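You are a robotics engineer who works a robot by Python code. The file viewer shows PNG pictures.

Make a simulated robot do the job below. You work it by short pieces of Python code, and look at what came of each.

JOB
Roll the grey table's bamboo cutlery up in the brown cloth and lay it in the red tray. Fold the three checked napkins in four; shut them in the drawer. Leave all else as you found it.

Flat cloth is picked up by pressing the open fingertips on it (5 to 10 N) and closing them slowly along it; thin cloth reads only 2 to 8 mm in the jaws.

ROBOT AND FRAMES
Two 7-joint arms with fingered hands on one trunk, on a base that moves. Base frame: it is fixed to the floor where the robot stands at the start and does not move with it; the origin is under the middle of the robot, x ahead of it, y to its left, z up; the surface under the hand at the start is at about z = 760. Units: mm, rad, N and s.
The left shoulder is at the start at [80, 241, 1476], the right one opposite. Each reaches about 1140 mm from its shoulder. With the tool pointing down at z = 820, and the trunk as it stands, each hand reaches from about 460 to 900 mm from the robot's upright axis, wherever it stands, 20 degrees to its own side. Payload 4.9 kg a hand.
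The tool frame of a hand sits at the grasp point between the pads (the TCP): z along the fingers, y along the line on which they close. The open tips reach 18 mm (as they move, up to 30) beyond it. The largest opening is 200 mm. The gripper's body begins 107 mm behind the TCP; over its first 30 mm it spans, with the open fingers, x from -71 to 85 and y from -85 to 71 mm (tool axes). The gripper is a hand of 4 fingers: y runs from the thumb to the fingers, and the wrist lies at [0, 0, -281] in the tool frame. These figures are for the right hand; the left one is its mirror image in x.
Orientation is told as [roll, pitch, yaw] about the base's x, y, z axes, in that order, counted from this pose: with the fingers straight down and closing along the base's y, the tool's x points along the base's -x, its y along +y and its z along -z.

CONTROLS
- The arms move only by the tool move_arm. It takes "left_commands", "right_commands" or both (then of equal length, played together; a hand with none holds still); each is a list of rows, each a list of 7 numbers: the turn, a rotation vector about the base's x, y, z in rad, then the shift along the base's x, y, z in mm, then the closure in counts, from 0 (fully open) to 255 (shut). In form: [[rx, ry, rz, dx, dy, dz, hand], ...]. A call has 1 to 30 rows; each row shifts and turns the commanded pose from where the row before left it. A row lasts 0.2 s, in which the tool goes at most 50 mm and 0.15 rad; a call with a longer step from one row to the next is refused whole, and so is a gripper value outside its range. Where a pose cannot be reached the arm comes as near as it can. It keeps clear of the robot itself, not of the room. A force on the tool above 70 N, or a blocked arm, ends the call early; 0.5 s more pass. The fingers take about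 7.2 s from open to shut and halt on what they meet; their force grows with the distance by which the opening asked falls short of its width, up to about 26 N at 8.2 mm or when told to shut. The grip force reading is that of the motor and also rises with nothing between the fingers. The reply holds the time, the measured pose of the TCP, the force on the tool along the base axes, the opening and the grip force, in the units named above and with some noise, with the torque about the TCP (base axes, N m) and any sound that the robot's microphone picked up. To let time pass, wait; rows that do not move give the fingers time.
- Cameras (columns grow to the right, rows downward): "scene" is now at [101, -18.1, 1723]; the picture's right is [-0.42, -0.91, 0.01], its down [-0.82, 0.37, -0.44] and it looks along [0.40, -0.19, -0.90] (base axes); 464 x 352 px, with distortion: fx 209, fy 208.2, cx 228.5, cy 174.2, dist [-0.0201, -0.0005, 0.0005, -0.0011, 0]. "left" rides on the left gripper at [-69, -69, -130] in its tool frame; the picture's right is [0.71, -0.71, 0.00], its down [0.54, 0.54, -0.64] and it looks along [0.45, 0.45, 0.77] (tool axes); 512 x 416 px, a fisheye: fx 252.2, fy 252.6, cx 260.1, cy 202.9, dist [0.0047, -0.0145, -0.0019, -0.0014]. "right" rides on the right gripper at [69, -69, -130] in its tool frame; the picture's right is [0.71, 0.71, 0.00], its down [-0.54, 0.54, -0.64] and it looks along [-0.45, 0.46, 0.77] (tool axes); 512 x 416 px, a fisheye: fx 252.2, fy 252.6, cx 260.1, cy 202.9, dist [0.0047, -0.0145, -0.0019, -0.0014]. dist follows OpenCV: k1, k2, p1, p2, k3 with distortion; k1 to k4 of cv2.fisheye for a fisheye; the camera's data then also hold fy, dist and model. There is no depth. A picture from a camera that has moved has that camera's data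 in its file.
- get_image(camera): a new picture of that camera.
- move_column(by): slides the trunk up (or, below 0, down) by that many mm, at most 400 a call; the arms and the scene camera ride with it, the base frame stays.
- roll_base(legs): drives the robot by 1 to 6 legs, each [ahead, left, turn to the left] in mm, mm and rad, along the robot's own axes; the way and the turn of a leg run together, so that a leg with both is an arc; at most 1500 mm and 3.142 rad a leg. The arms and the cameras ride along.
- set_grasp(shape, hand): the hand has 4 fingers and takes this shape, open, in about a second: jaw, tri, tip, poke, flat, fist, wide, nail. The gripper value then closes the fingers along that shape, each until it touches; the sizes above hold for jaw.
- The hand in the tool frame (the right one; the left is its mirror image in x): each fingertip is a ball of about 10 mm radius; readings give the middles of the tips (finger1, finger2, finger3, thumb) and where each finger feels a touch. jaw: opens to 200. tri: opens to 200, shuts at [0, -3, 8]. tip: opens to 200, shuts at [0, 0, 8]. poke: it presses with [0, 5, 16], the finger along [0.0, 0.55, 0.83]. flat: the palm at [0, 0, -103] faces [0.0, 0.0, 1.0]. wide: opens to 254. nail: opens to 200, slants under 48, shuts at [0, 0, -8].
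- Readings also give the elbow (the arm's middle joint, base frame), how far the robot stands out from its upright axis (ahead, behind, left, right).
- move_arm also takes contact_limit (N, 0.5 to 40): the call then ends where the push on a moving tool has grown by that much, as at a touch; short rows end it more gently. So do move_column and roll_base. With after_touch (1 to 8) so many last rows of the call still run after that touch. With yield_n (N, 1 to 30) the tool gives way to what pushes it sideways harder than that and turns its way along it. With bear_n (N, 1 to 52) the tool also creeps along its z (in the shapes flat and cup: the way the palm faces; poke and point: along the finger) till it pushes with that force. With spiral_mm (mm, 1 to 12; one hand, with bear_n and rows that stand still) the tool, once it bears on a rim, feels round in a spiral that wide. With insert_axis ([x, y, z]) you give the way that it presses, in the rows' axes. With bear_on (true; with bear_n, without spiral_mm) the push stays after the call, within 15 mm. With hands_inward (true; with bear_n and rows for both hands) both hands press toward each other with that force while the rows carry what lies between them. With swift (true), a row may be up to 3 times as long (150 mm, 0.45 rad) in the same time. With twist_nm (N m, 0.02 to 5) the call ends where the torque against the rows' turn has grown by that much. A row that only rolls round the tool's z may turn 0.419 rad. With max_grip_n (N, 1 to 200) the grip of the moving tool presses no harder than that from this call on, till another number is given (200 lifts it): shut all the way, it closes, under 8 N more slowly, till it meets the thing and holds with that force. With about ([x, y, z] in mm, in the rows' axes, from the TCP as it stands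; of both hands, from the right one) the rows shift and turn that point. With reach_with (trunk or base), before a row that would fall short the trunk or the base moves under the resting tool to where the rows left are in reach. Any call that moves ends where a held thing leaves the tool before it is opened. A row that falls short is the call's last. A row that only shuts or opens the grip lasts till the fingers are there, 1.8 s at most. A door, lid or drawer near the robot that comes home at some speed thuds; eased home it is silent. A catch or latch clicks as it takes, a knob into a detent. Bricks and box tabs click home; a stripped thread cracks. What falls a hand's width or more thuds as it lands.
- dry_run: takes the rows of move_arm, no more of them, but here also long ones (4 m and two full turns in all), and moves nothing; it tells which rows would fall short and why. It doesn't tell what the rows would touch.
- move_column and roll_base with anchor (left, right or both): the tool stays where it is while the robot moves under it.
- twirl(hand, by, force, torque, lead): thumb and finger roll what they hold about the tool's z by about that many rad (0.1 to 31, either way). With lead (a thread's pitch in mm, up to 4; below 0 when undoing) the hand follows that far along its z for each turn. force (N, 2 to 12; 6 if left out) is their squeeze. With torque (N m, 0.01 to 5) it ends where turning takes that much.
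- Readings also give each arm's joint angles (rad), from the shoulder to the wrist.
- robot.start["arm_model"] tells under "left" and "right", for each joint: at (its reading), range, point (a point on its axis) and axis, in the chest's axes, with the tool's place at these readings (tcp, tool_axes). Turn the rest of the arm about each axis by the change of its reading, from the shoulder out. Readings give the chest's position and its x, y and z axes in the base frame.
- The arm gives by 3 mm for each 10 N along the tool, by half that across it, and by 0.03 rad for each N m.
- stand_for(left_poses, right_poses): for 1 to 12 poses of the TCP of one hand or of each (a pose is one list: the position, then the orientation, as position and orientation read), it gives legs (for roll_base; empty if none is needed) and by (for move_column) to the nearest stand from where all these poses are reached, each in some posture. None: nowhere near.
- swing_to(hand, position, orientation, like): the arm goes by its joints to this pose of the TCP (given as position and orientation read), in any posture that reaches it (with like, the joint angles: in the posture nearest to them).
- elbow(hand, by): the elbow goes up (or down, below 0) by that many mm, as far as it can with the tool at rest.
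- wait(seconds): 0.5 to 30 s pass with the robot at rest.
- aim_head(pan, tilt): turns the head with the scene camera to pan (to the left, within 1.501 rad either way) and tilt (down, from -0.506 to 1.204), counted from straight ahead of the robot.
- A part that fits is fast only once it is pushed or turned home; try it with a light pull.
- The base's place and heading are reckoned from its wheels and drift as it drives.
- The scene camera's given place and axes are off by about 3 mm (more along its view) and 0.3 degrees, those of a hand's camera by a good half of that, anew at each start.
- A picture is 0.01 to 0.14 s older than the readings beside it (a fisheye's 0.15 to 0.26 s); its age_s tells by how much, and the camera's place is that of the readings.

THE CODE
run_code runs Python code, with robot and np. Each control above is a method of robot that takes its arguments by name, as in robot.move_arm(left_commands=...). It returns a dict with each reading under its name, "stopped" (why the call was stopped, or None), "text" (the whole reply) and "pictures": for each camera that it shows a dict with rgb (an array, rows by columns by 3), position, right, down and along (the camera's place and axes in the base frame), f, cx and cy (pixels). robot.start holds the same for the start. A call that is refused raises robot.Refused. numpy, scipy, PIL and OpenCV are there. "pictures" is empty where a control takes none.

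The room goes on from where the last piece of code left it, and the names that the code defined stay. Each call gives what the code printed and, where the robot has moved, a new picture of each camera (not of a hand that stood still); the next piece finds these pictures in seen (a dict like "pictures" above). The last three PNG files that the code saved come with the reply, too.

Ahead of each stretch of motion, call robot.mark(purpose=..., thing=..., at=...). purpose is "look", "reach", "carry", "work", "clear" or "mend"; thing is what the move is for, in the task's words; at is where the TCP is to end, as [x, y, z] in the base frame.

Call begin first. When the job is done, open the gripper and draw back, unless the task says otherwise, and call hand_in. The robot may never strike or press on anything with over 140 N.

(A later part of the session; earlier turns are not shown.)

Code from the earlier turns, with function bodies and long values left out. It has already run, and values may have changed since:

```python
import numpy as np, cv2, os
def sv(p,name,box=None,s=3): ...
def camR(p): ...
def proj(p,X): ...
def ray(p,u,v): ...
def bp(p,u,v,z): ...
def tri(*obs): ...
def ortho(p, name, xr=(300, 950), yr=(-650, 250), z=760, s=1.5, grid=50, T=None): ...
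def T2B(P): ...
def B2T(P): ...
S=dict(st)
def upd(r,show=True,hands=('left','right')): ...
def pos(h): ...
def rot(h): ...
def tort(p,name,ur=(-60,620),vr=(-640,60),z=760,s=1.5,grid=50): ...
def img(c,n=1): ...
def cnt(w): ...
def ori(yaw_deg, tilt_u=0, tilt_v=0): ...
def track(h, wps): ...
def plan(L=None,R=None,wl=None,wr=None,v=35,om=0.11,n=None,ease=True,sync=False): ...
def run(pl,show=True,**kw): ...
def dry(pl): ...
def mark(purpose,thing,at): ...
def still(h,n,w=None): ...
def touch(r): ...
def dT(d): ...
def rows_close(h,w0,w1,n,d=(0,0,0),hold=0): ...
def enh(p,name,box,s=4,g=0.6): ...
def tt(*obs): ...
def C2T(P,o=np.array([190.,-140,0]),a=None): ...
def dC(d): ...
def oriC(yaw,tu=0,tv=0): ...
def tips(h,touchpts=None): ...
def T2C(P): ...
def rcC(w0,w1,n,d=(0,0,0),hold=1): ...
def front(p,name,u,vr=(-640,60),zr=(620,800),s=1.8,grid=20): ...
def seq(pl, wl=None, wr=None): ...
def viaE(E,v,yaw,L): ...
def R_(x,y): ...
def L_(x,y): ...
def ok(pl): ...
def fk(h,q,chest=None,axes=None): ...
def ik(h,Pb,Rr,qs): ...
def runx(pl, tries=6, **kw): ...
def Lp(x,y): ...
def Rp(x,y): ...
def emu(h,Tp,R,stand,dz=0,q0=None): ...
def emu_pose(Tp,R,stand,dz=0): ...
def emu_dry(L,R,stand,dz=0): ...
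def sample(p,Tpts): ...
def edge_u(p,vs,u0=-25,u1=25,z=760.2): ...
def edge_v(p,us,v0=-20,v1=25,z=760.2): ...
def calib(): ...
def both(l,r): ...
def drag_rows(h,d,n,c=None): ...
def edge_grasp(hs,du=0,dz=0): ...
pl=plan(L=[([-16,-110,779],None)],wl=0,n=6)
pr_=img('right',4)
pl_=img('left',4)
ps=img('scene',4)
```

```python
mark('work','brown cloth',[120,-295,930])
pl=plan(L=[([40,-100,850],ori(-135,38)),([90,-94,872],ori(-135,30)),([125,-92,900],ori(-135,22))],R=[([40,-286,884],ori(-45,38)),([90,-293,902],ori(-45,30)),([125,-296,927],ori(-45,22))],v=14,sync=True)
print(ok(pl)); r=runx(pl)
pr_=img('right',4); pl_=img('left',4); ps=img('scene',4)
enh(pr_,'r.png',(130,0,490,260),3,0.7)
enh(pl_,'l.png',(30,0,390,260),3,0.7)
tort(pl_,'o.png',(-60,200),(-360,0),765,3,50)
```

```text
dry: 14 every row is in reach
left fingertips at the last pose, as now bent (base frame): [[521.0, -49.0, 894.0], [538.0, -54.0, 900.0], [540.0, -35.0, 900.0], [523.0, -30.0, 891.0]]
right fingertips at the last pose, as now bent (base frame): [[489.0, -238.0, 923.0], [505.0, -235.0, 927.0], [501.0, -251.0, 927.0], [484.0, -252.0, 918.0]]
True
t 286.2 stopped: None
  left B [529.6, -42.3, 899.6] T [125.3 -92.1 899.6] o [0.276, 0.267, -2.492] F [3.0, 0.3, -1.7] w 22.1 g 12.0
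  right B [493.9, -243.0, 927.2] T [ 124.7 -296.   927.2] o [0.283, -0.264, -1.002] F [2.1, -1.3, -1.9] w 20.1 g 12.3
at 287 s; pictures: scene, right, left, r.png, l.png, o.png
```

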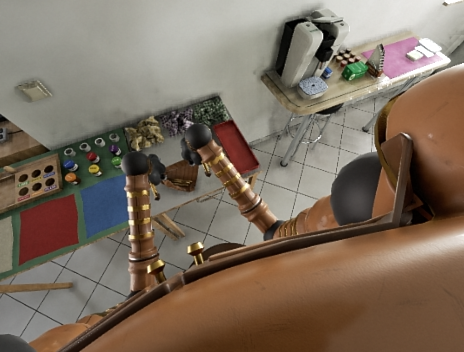

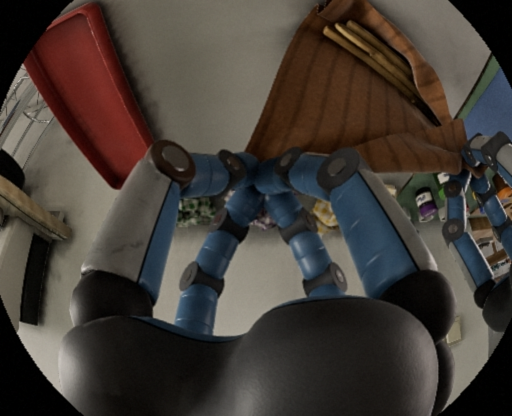

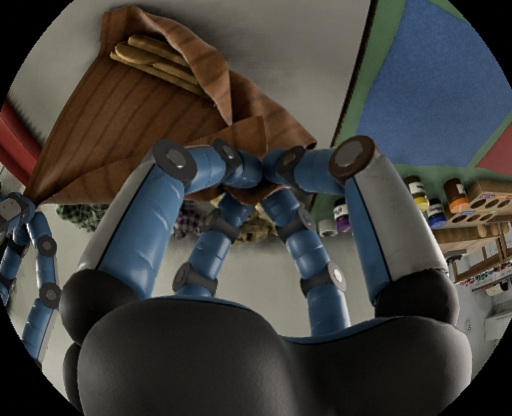

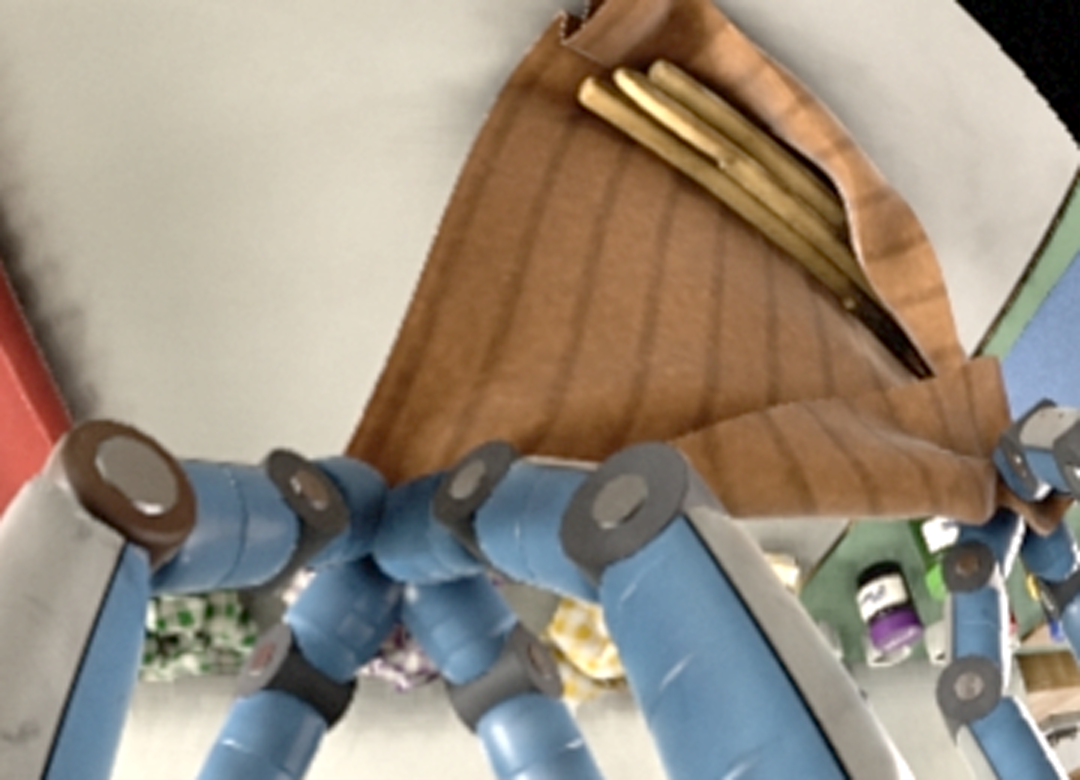

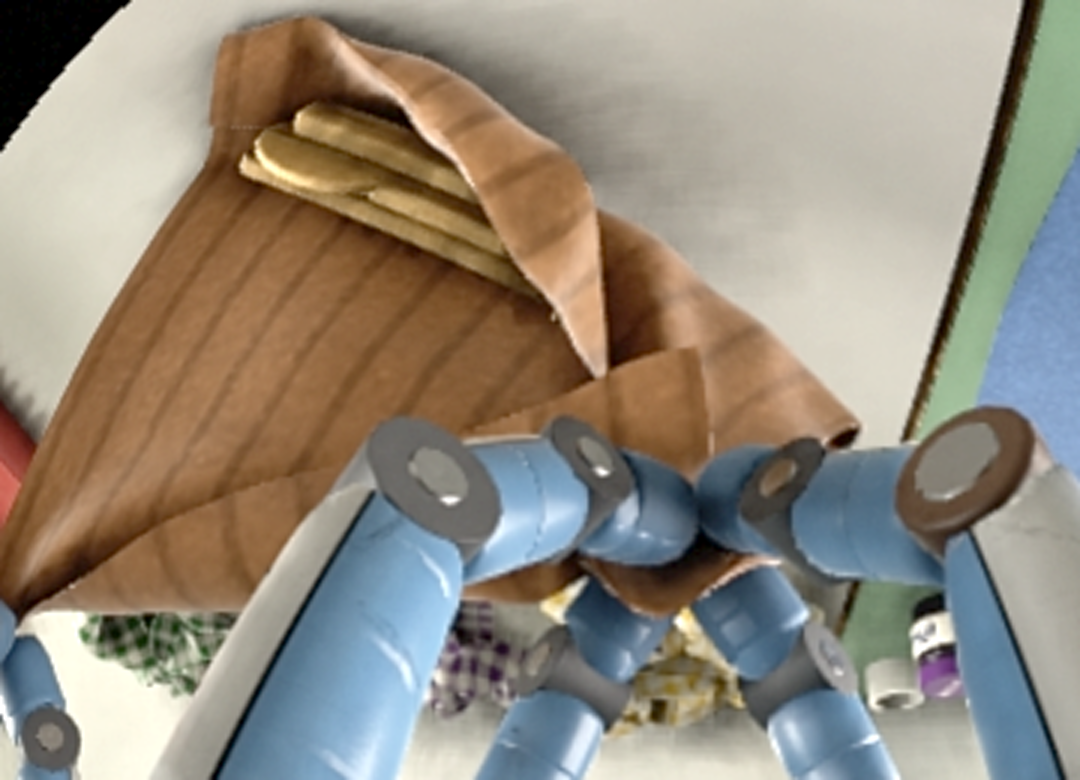

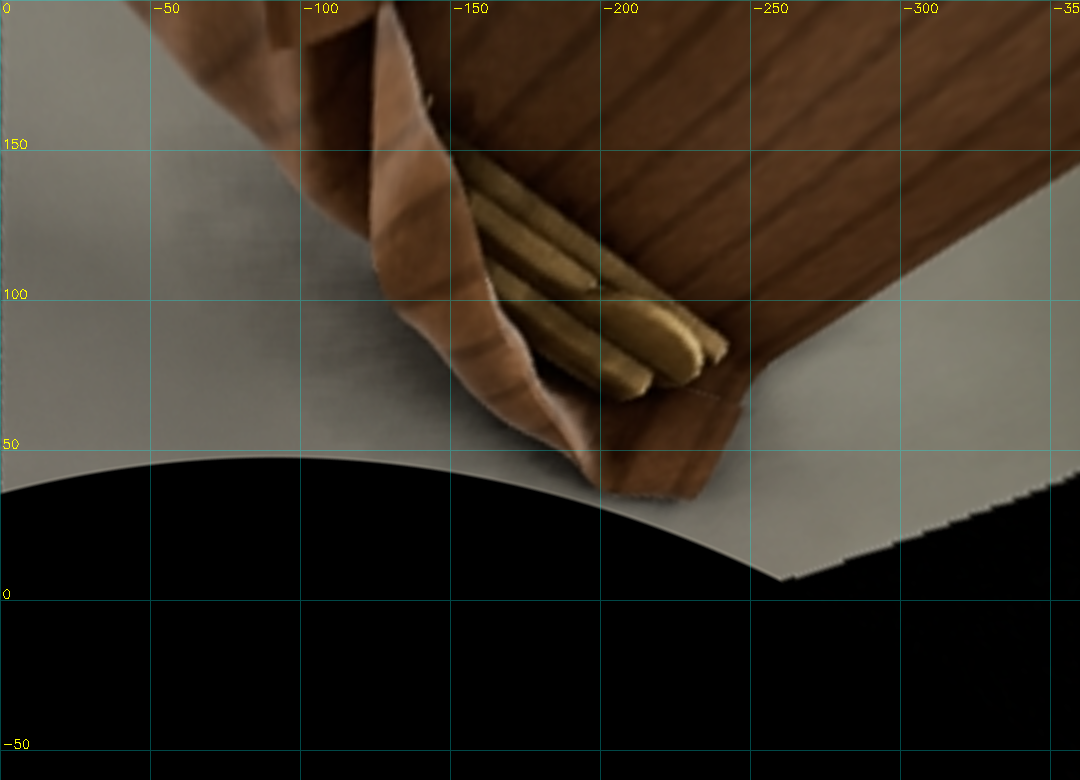

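```python
pr_=img('right',6); pl_=img('left',6); ps=img('scene',6)
def Lp(x,y): return (30+x/3,y/3)
def Rp(x,y): return (130+x/3,y/3)
for nm,a,b in [('end1',(243,163),(584,92)),('bowl',(258,145),(618,73)),('end3',(297,118),(655,66)),('neck',(372,193),(722,163)),('Fcorner L',(603,376),(932,377)),('Ncorner L',(697,349),(998,358)),('Fcorner R',(212,127),(562,43)),('tine',(553,317),(848,302))]:
    P,e=tt((pl_,*Lp(*a)),(pr_,*Rp(*b))); print(nm,P,e)
print([np.round(B2T(bp(pl_,*Lp(858,430),z))) for z in (765,800,830,860)])
enh(pl_,'l.png',(90,0,330,180),4.5,0.6)
enh(pr_,'r.png',(290,0,490,190),5,0.6)
enh(ps,'s.png',(140,140,220,210),12,0.6)
print(S['left_ft_force'],S['right_ft_force'])
```

```text
end1 [  80.6 -234.   774.3] [1.8 1.8]
bowl [  73.  -224.5  776.5] [0.2 0.2]
end3 [  69.6 -211.2  771.2] [0.8 0.8]
neck [  95.1 -186.7  786.7] [1.4 1.4]
Fcorner L [ 124.6 -114.2  846.5] [3.4 3.4]
Ncorner L [111.  -90.5 848.5] [1.2 1.2]
Fcorner R [  65.  -242.4  771.1] [1.5 1.5]
tine [ 130.  -132.2  810.8] [0.5 0.5]
[array([231., -19., 765.]), array([192., -31., 800.]), array([158., -41., 830.]), array([125., -51., 860.])]
[3.0, 0.3, -1.7] [2.1, -1.3, -1.9]
at 287 s; pictures: l.png, r.png, s.png
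```

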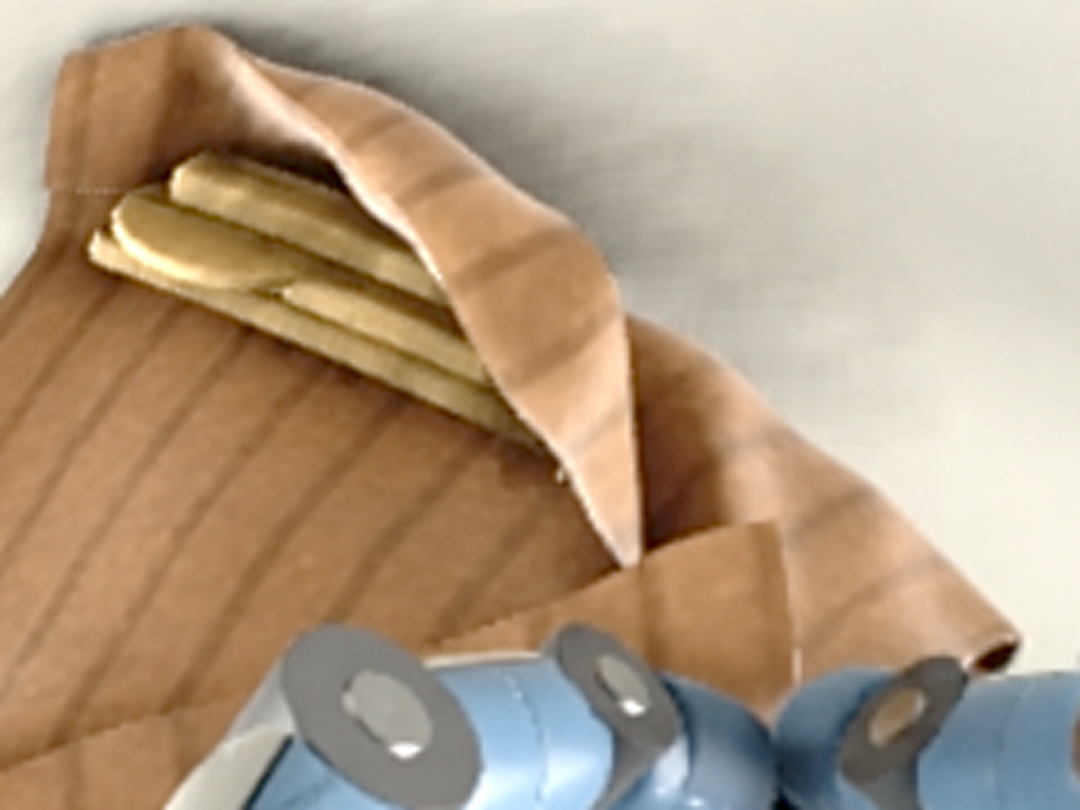

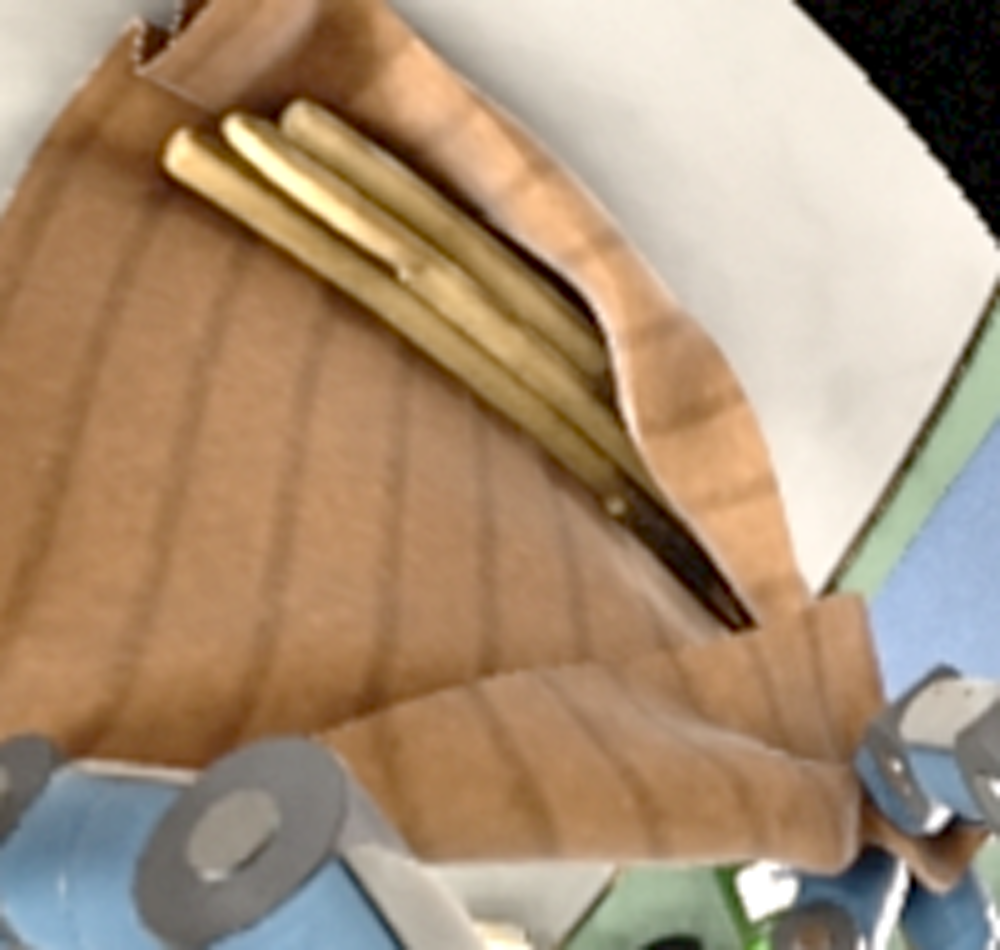

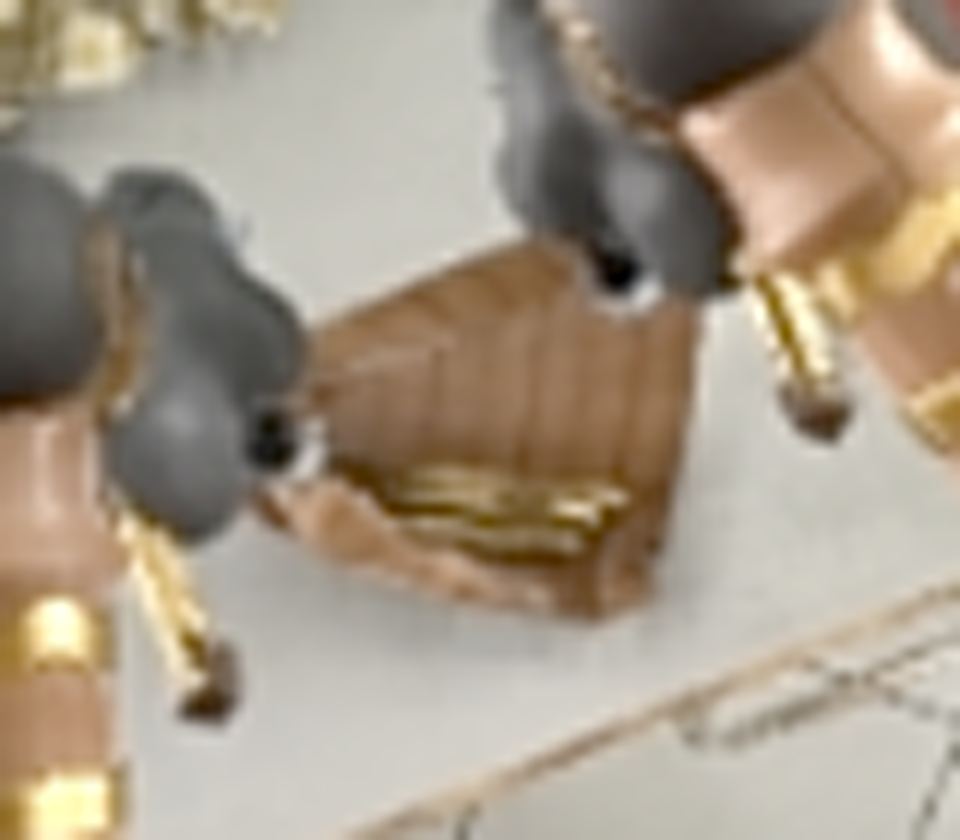

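```python
mark('mend','brown cloth',[88,-88,840])
r=runx(plan(L=[([100,-88,868],None),([88,-86,838],None)],v=10))
pr_=img('right',5); pl_=img('left',5); ps=img('scene',5)
enh(pl_,'l.png',(50,0,370,240),3.4,0.6)
enh(pr_,'r.png',(270,0,500,200),5,0.6)
enh(ps,'s.png',(140,140,220,210),12,0.6)
```

```text
t 288.8 stopped: None
  left B [494.2, -30.9, 838.7] T [ 88.5 -87.  838.7] o [0.279, 0.267, -2.492] F [2.9, -5.0, -0.8] w 22.1 g 11.9
at 289 s; pictures: scene, left, l.png, r.png, s.png
```

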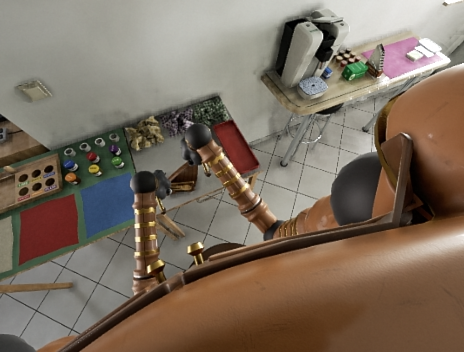

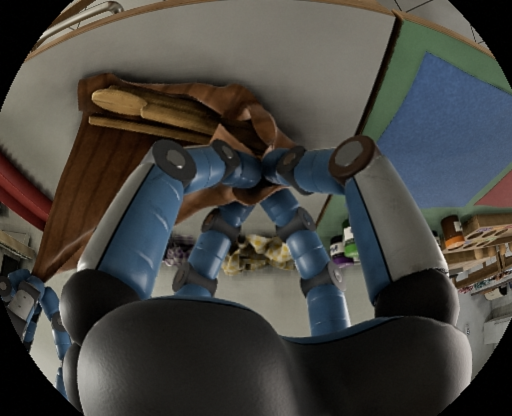

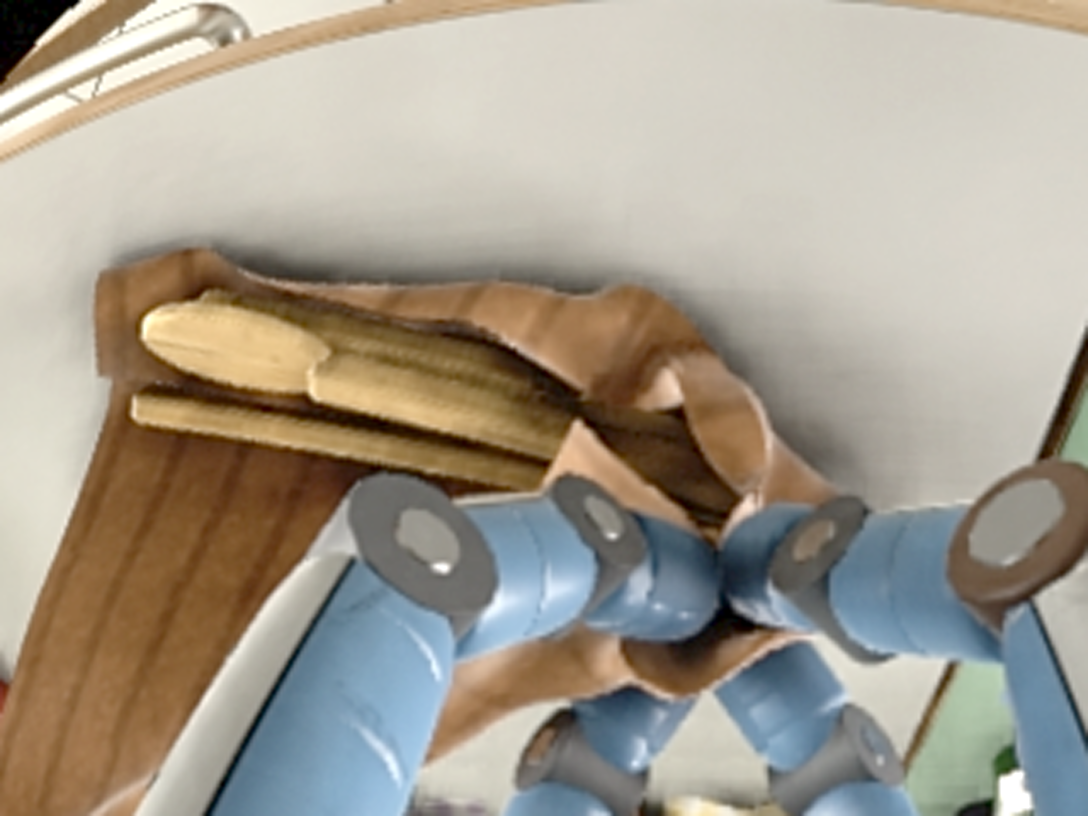

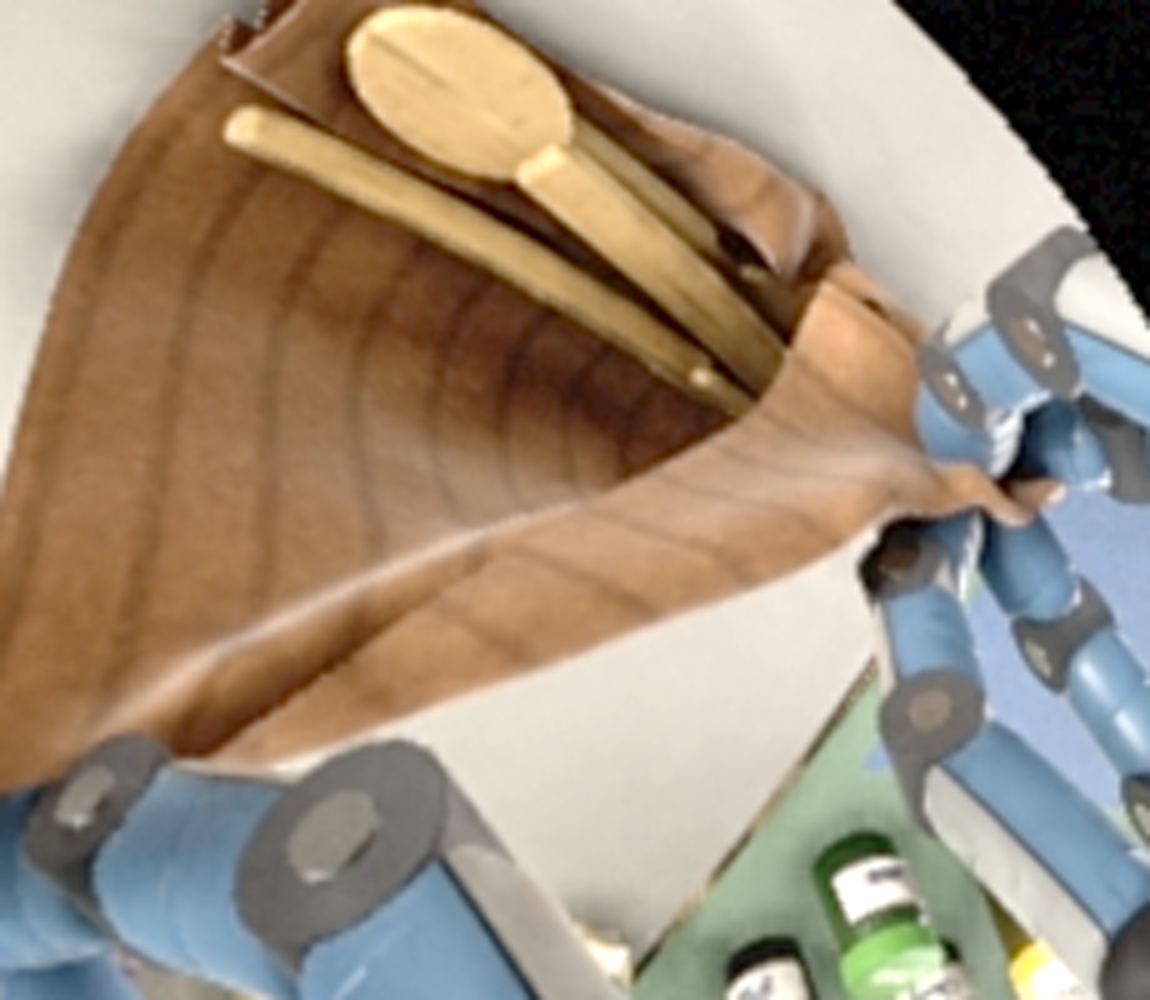

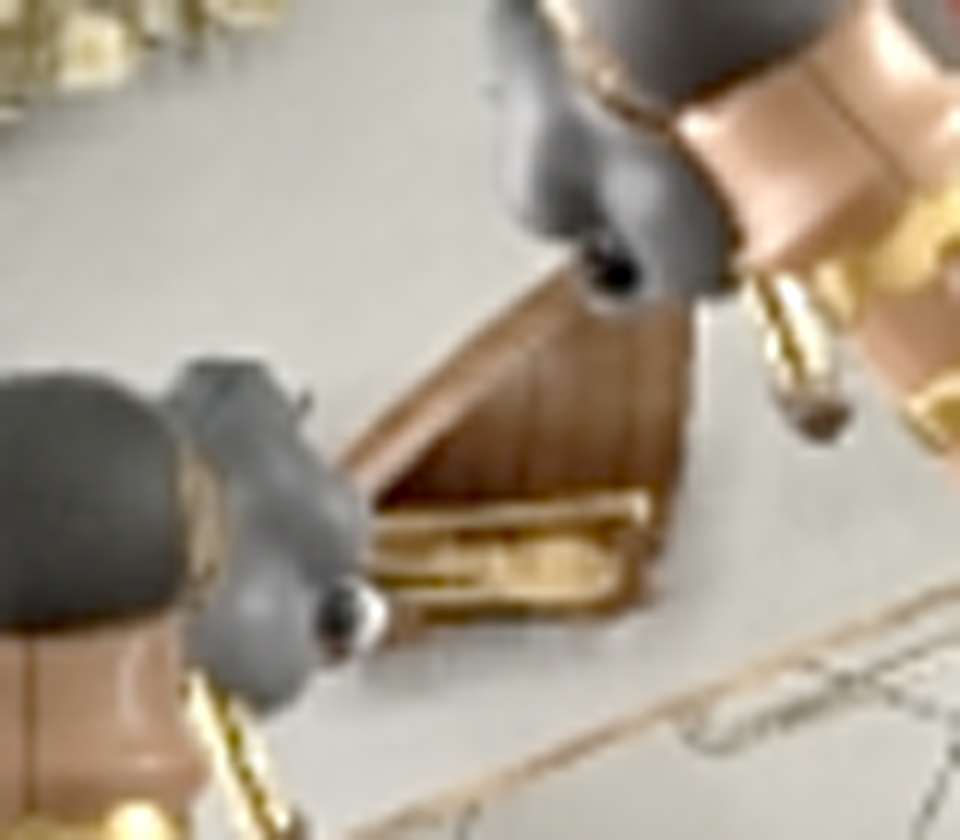

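```python
mark('mend','brown cloth',[225,-272,850])
r=runx(plan(L=[([120,-90,835],ori(-135,14)),([150,-90,822],ori(-135,5))],R=[([180,-280,895],ori(-45,14)),([225,-272,850],ori(-45,5))],v=14,sync=True))
pr_=img('right',5); pl_=img('left',5); ps=img('scene',5)
enh(pl_,'l.png',(50,0,370,240),3.4,0.6)
enh(pr_,'r.png',(200,0,500,230),4,0.6)
enh(ps,'s.png',(130,130,220,210),11,0.6)
```

```text
t 291.9 stopped: None
  left B [554.0, -43.4, 821.4] T [149.6 -89.  821.4] o [0.061, 0.063, -2.527] F [2.3, -1.1, -2.3] w 22.1 g 12.0
  right B [596.5, -237.9, 850.9] T [ 224.9 -273.3  850.9] o [0.059, -0.063, -0.962] F [0.6, -0.8, -2.2] w 15.2 g 12.3
at 292 s; pictures: scene, right, left, l.png, r.png, s.png
```

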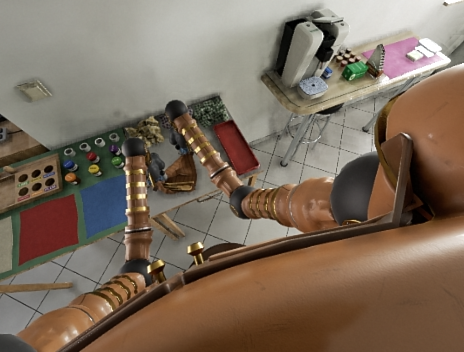

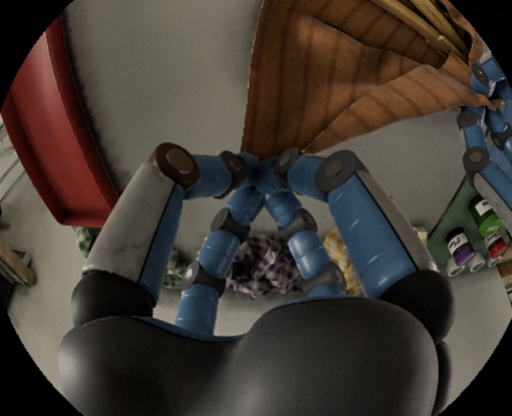

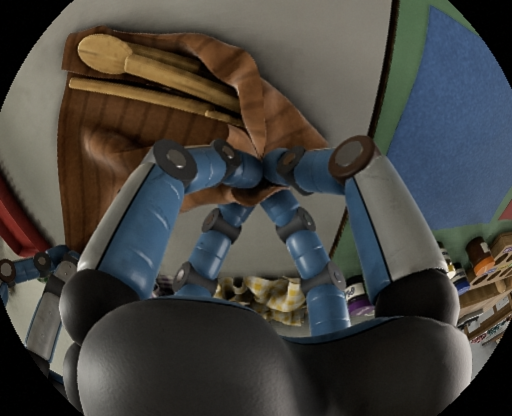

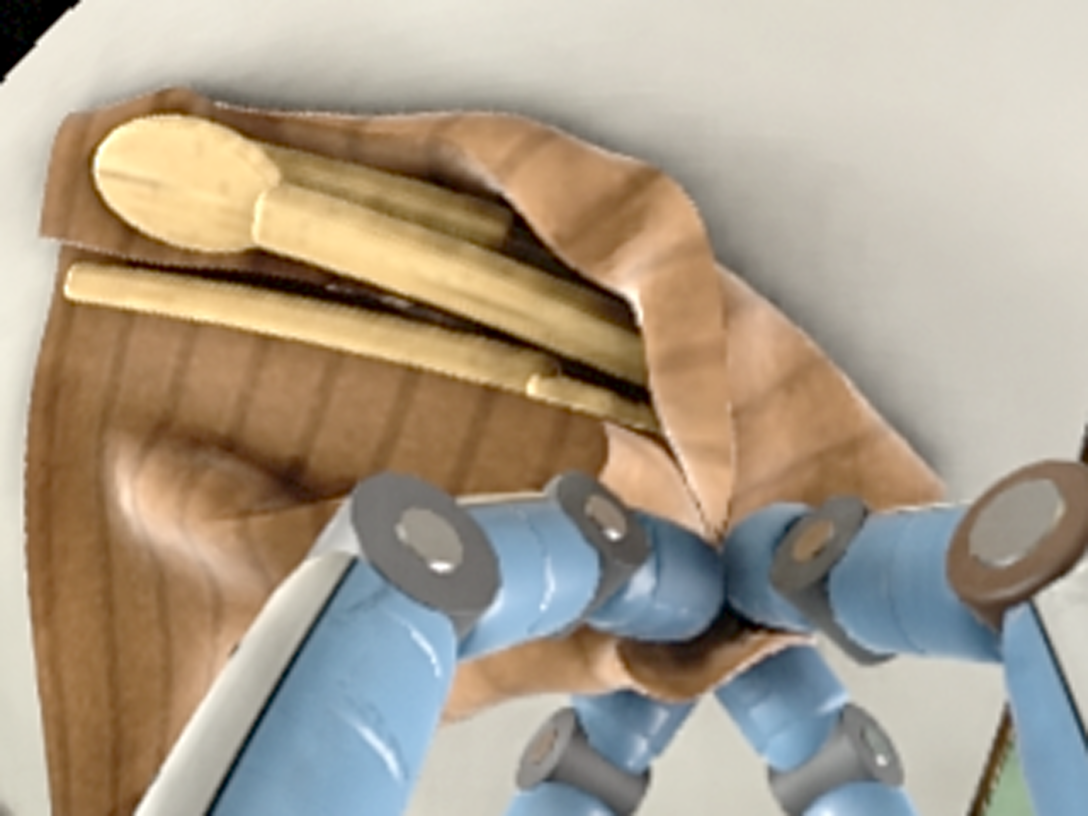

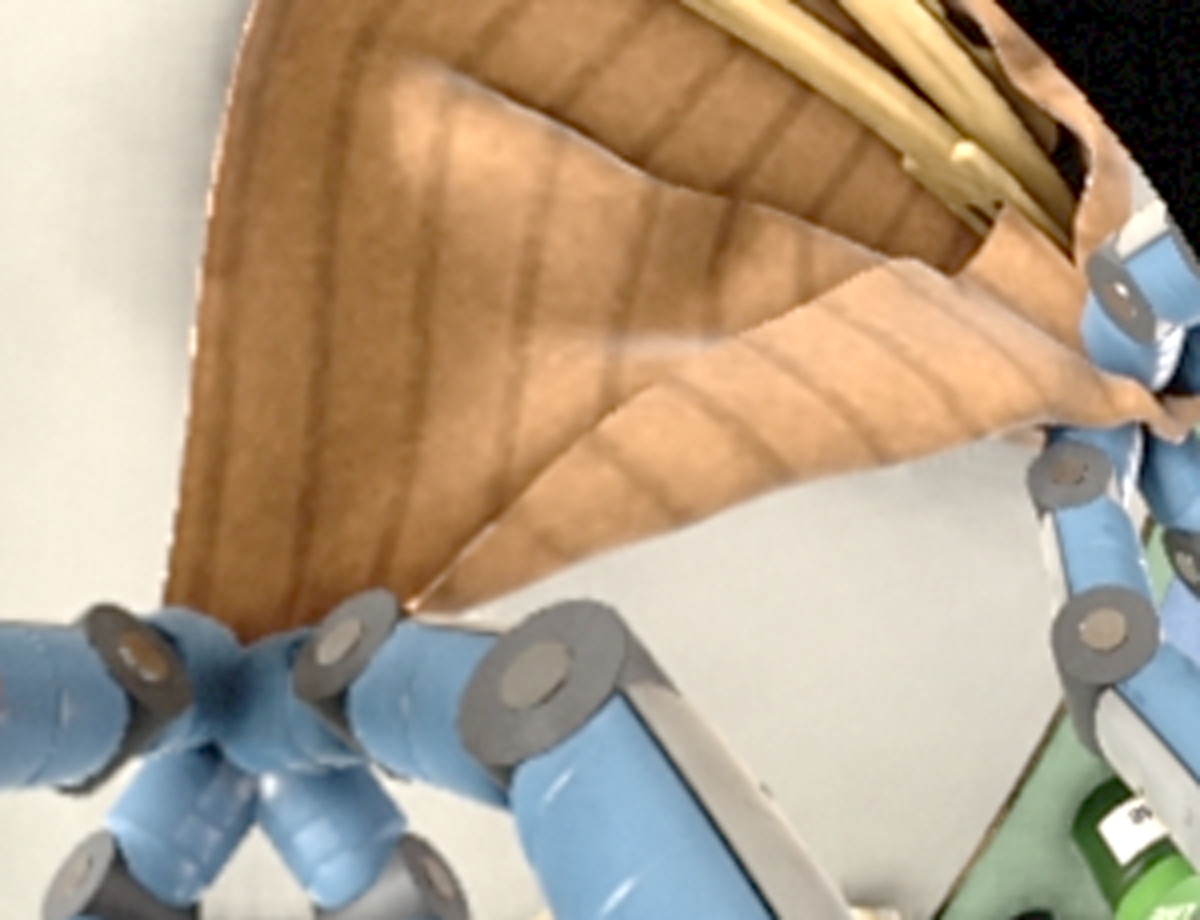

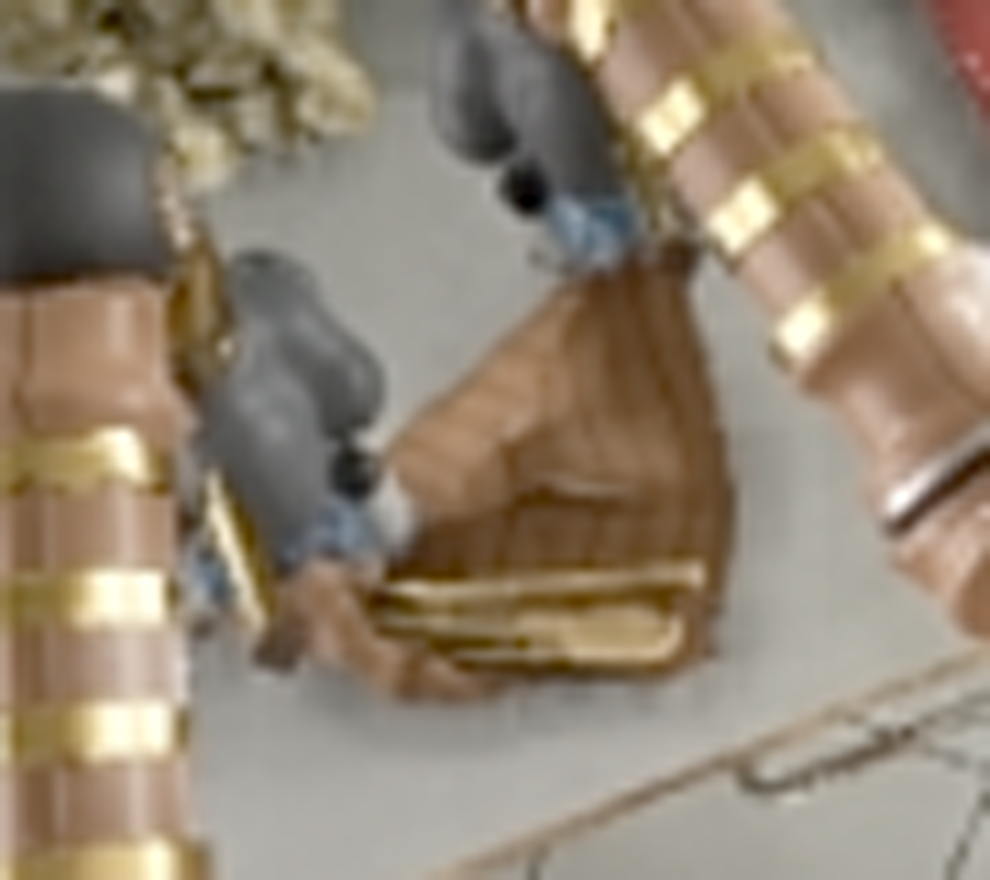

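```python
mark('mend','brown cloth',[160,-75,812])
r=runx(plan(L=[([165,-78,812],ori(-135))],R=[([232,-270,835],ori(-45))],v=12))
mark('clear','brown cloth',[150,-60,900])
r=runx({'left_commands':rows_close('left',22,64,8,d=(0,0,10))})
r=runx(plan(L=[([160,-72,860],None),([140,-55,905],None)],R=[([245,-270,815],None),([258,-268,795],None)],v=16))
pr_=img('right',5); pl_=img('left',5); ps=img('scene',5)
enh(pl_,'l.png',(50,0,370,240),3.4,0.6)
enh(pr_,'r.png',(200,0,500,230),4,0.6)
tort(pl_,'o.png',(0,300),(-320,20),765,3,50)
```

```text
t 293.2 stopped: None
  left B [571.2, -35.6, 812.4] T [165.2 -78.3 812.4] o [0.002, 0.0, -2.527] F [1.7, -0.5, -2.2] w 22.1 g 12.2
  right B [603.8, -236.2, 834.0] T [ 231.8 -270.3  834. ] o [0.002, 0.0, -0.958] F [-0.4, -1.8, -2.8] w 15.2 g 11.9
t 295.4 stopped: None
  left B [571.0, -35.3, 822.2] T [164.9 -78.1 822.2] o [0.004, 0.0, -2.527] F [1.2, 0.4, -3.0] w 64.0 g 0.0
t 298.2 stopped: None
  left B [550.1, -7.7, 904.4] T [139.6 -54.5 904.4] o [0.004, 0.0, -2.527] F [0.7, -0.8, -1.6] w 64.0 g 0.0
  right B [630.2, -238.2, 795.1] T [ 258.1 -267.8  795.1] o [0.002, -0.002, -0.958] F [1.6, -1.7, -0.2] w 15.2 g 12.1
at 298 s; pictures: scene, right, left, l.png, r.png, o.png
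```

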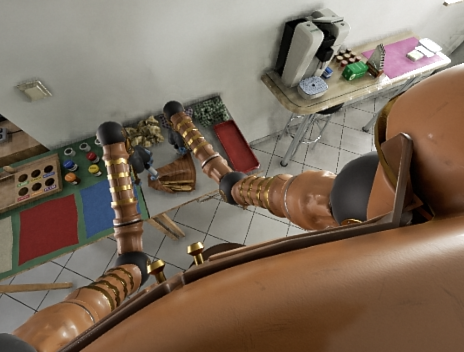

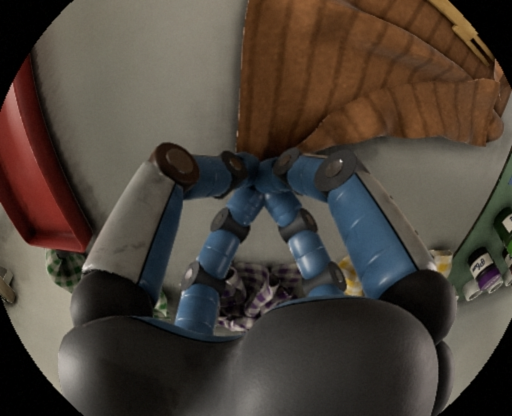

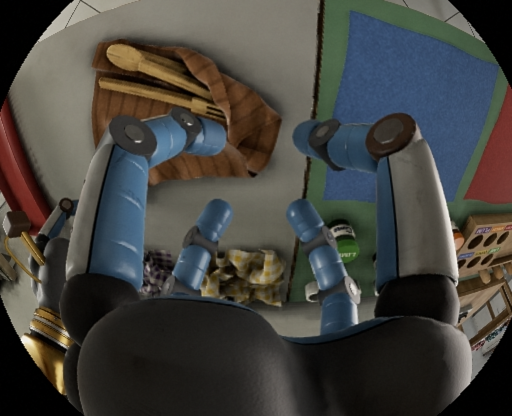

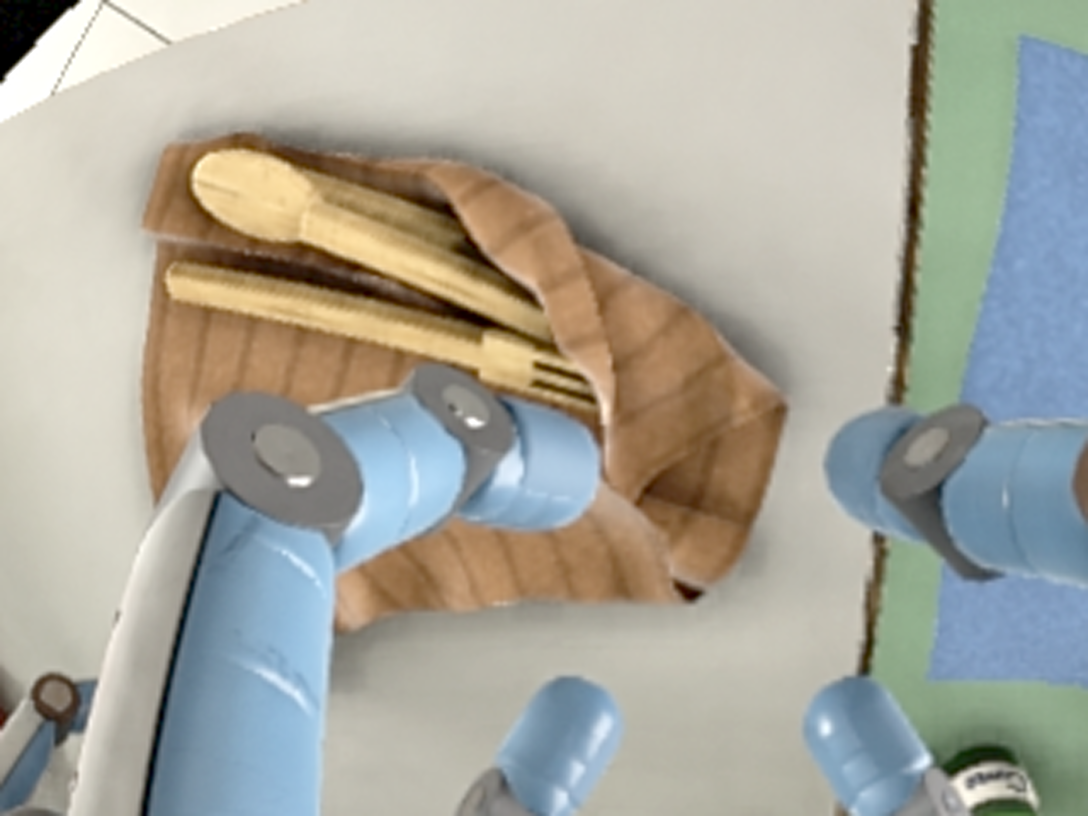

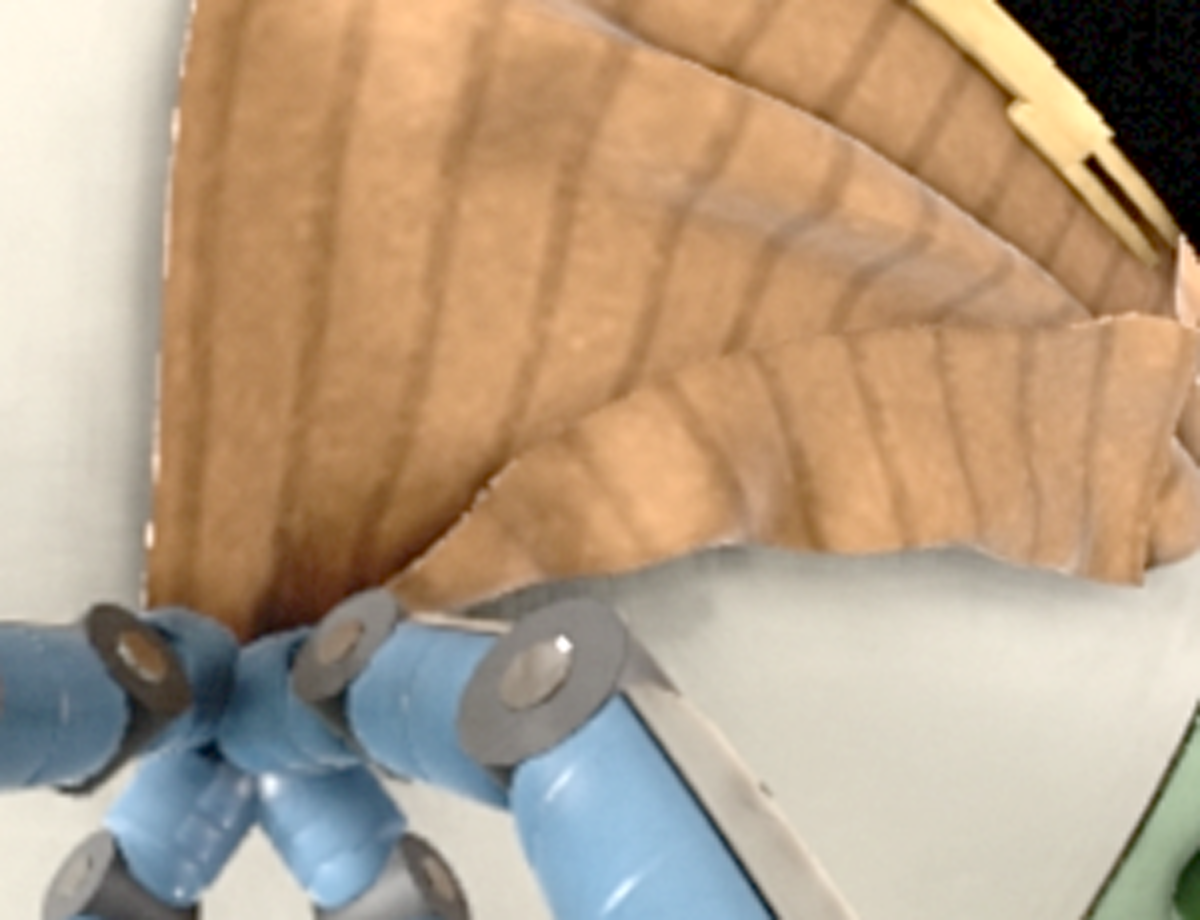

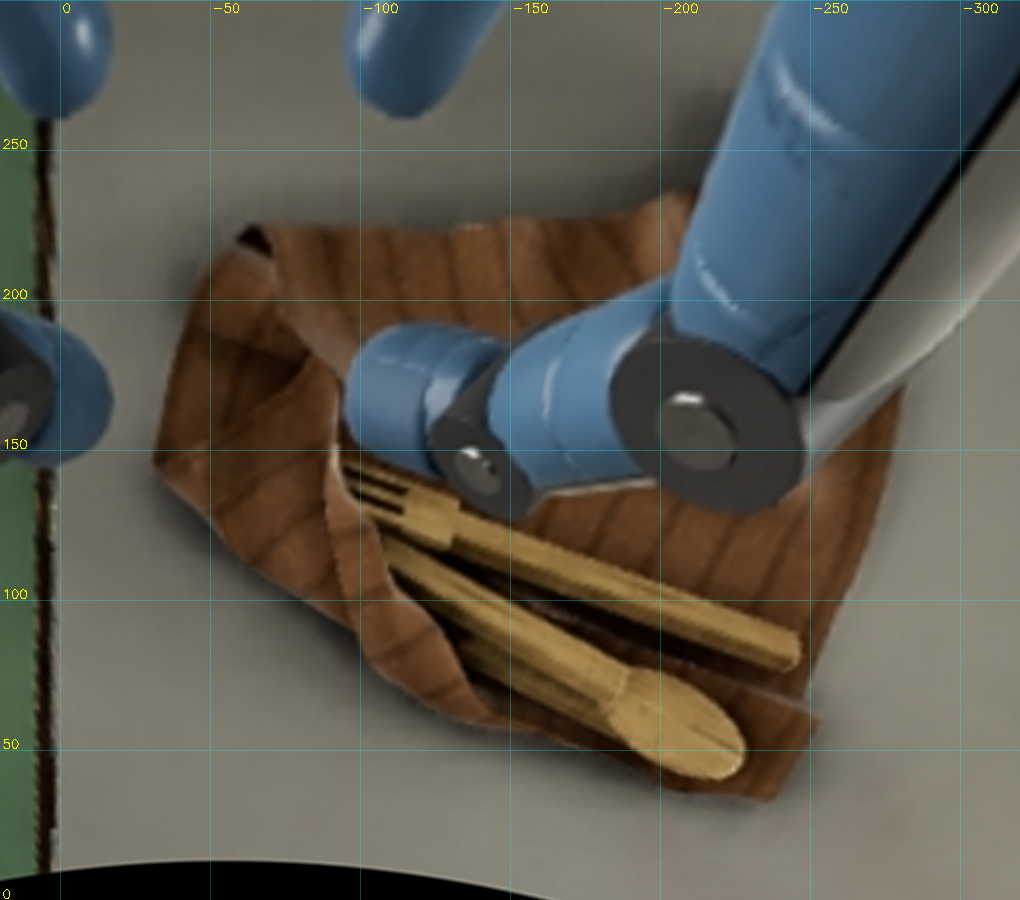

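```python
mark('mend','brown cloth',[325,-385,990])
pl=plan(R=[([298,-332,825],ori(-45,8)),([335,-385,885],ori(-45,22)),([330,-388,985],ori(-45,40))],v=13)
print(ok(pl)); r=runx(pl)
pr_=img('right',4); pl_=img('left',4); ps=img('scene',4)
enh(pl_,'l.png',(0,40,260,280),4,0.7)
enh(pr_,'r.png',(100,0,460,260),3,0.7)
enh(ps,'s.png',(130,90,270,220),8,0.7)
```

```text
dry: 23 every row is in reach
right fingertips at the last pose, as now bent (base frame): [[678.0, -364.0, 980.0], [692.0, -361.0, 988.0], [688.0, -376.0, 987.0], [674.0, -378.0, 975.0]]
True
t 303.4 stopped: None
  right B [679.7, -368.2, 985.9] T [ 329.3 -387.3  985.9] o [0.538, -0.473, -1.089] F [1.6, -1.5, -1.4] w 15.2 g 11.8
at 304 s; pictures: scene, right, l.png, r.png, s.png
```

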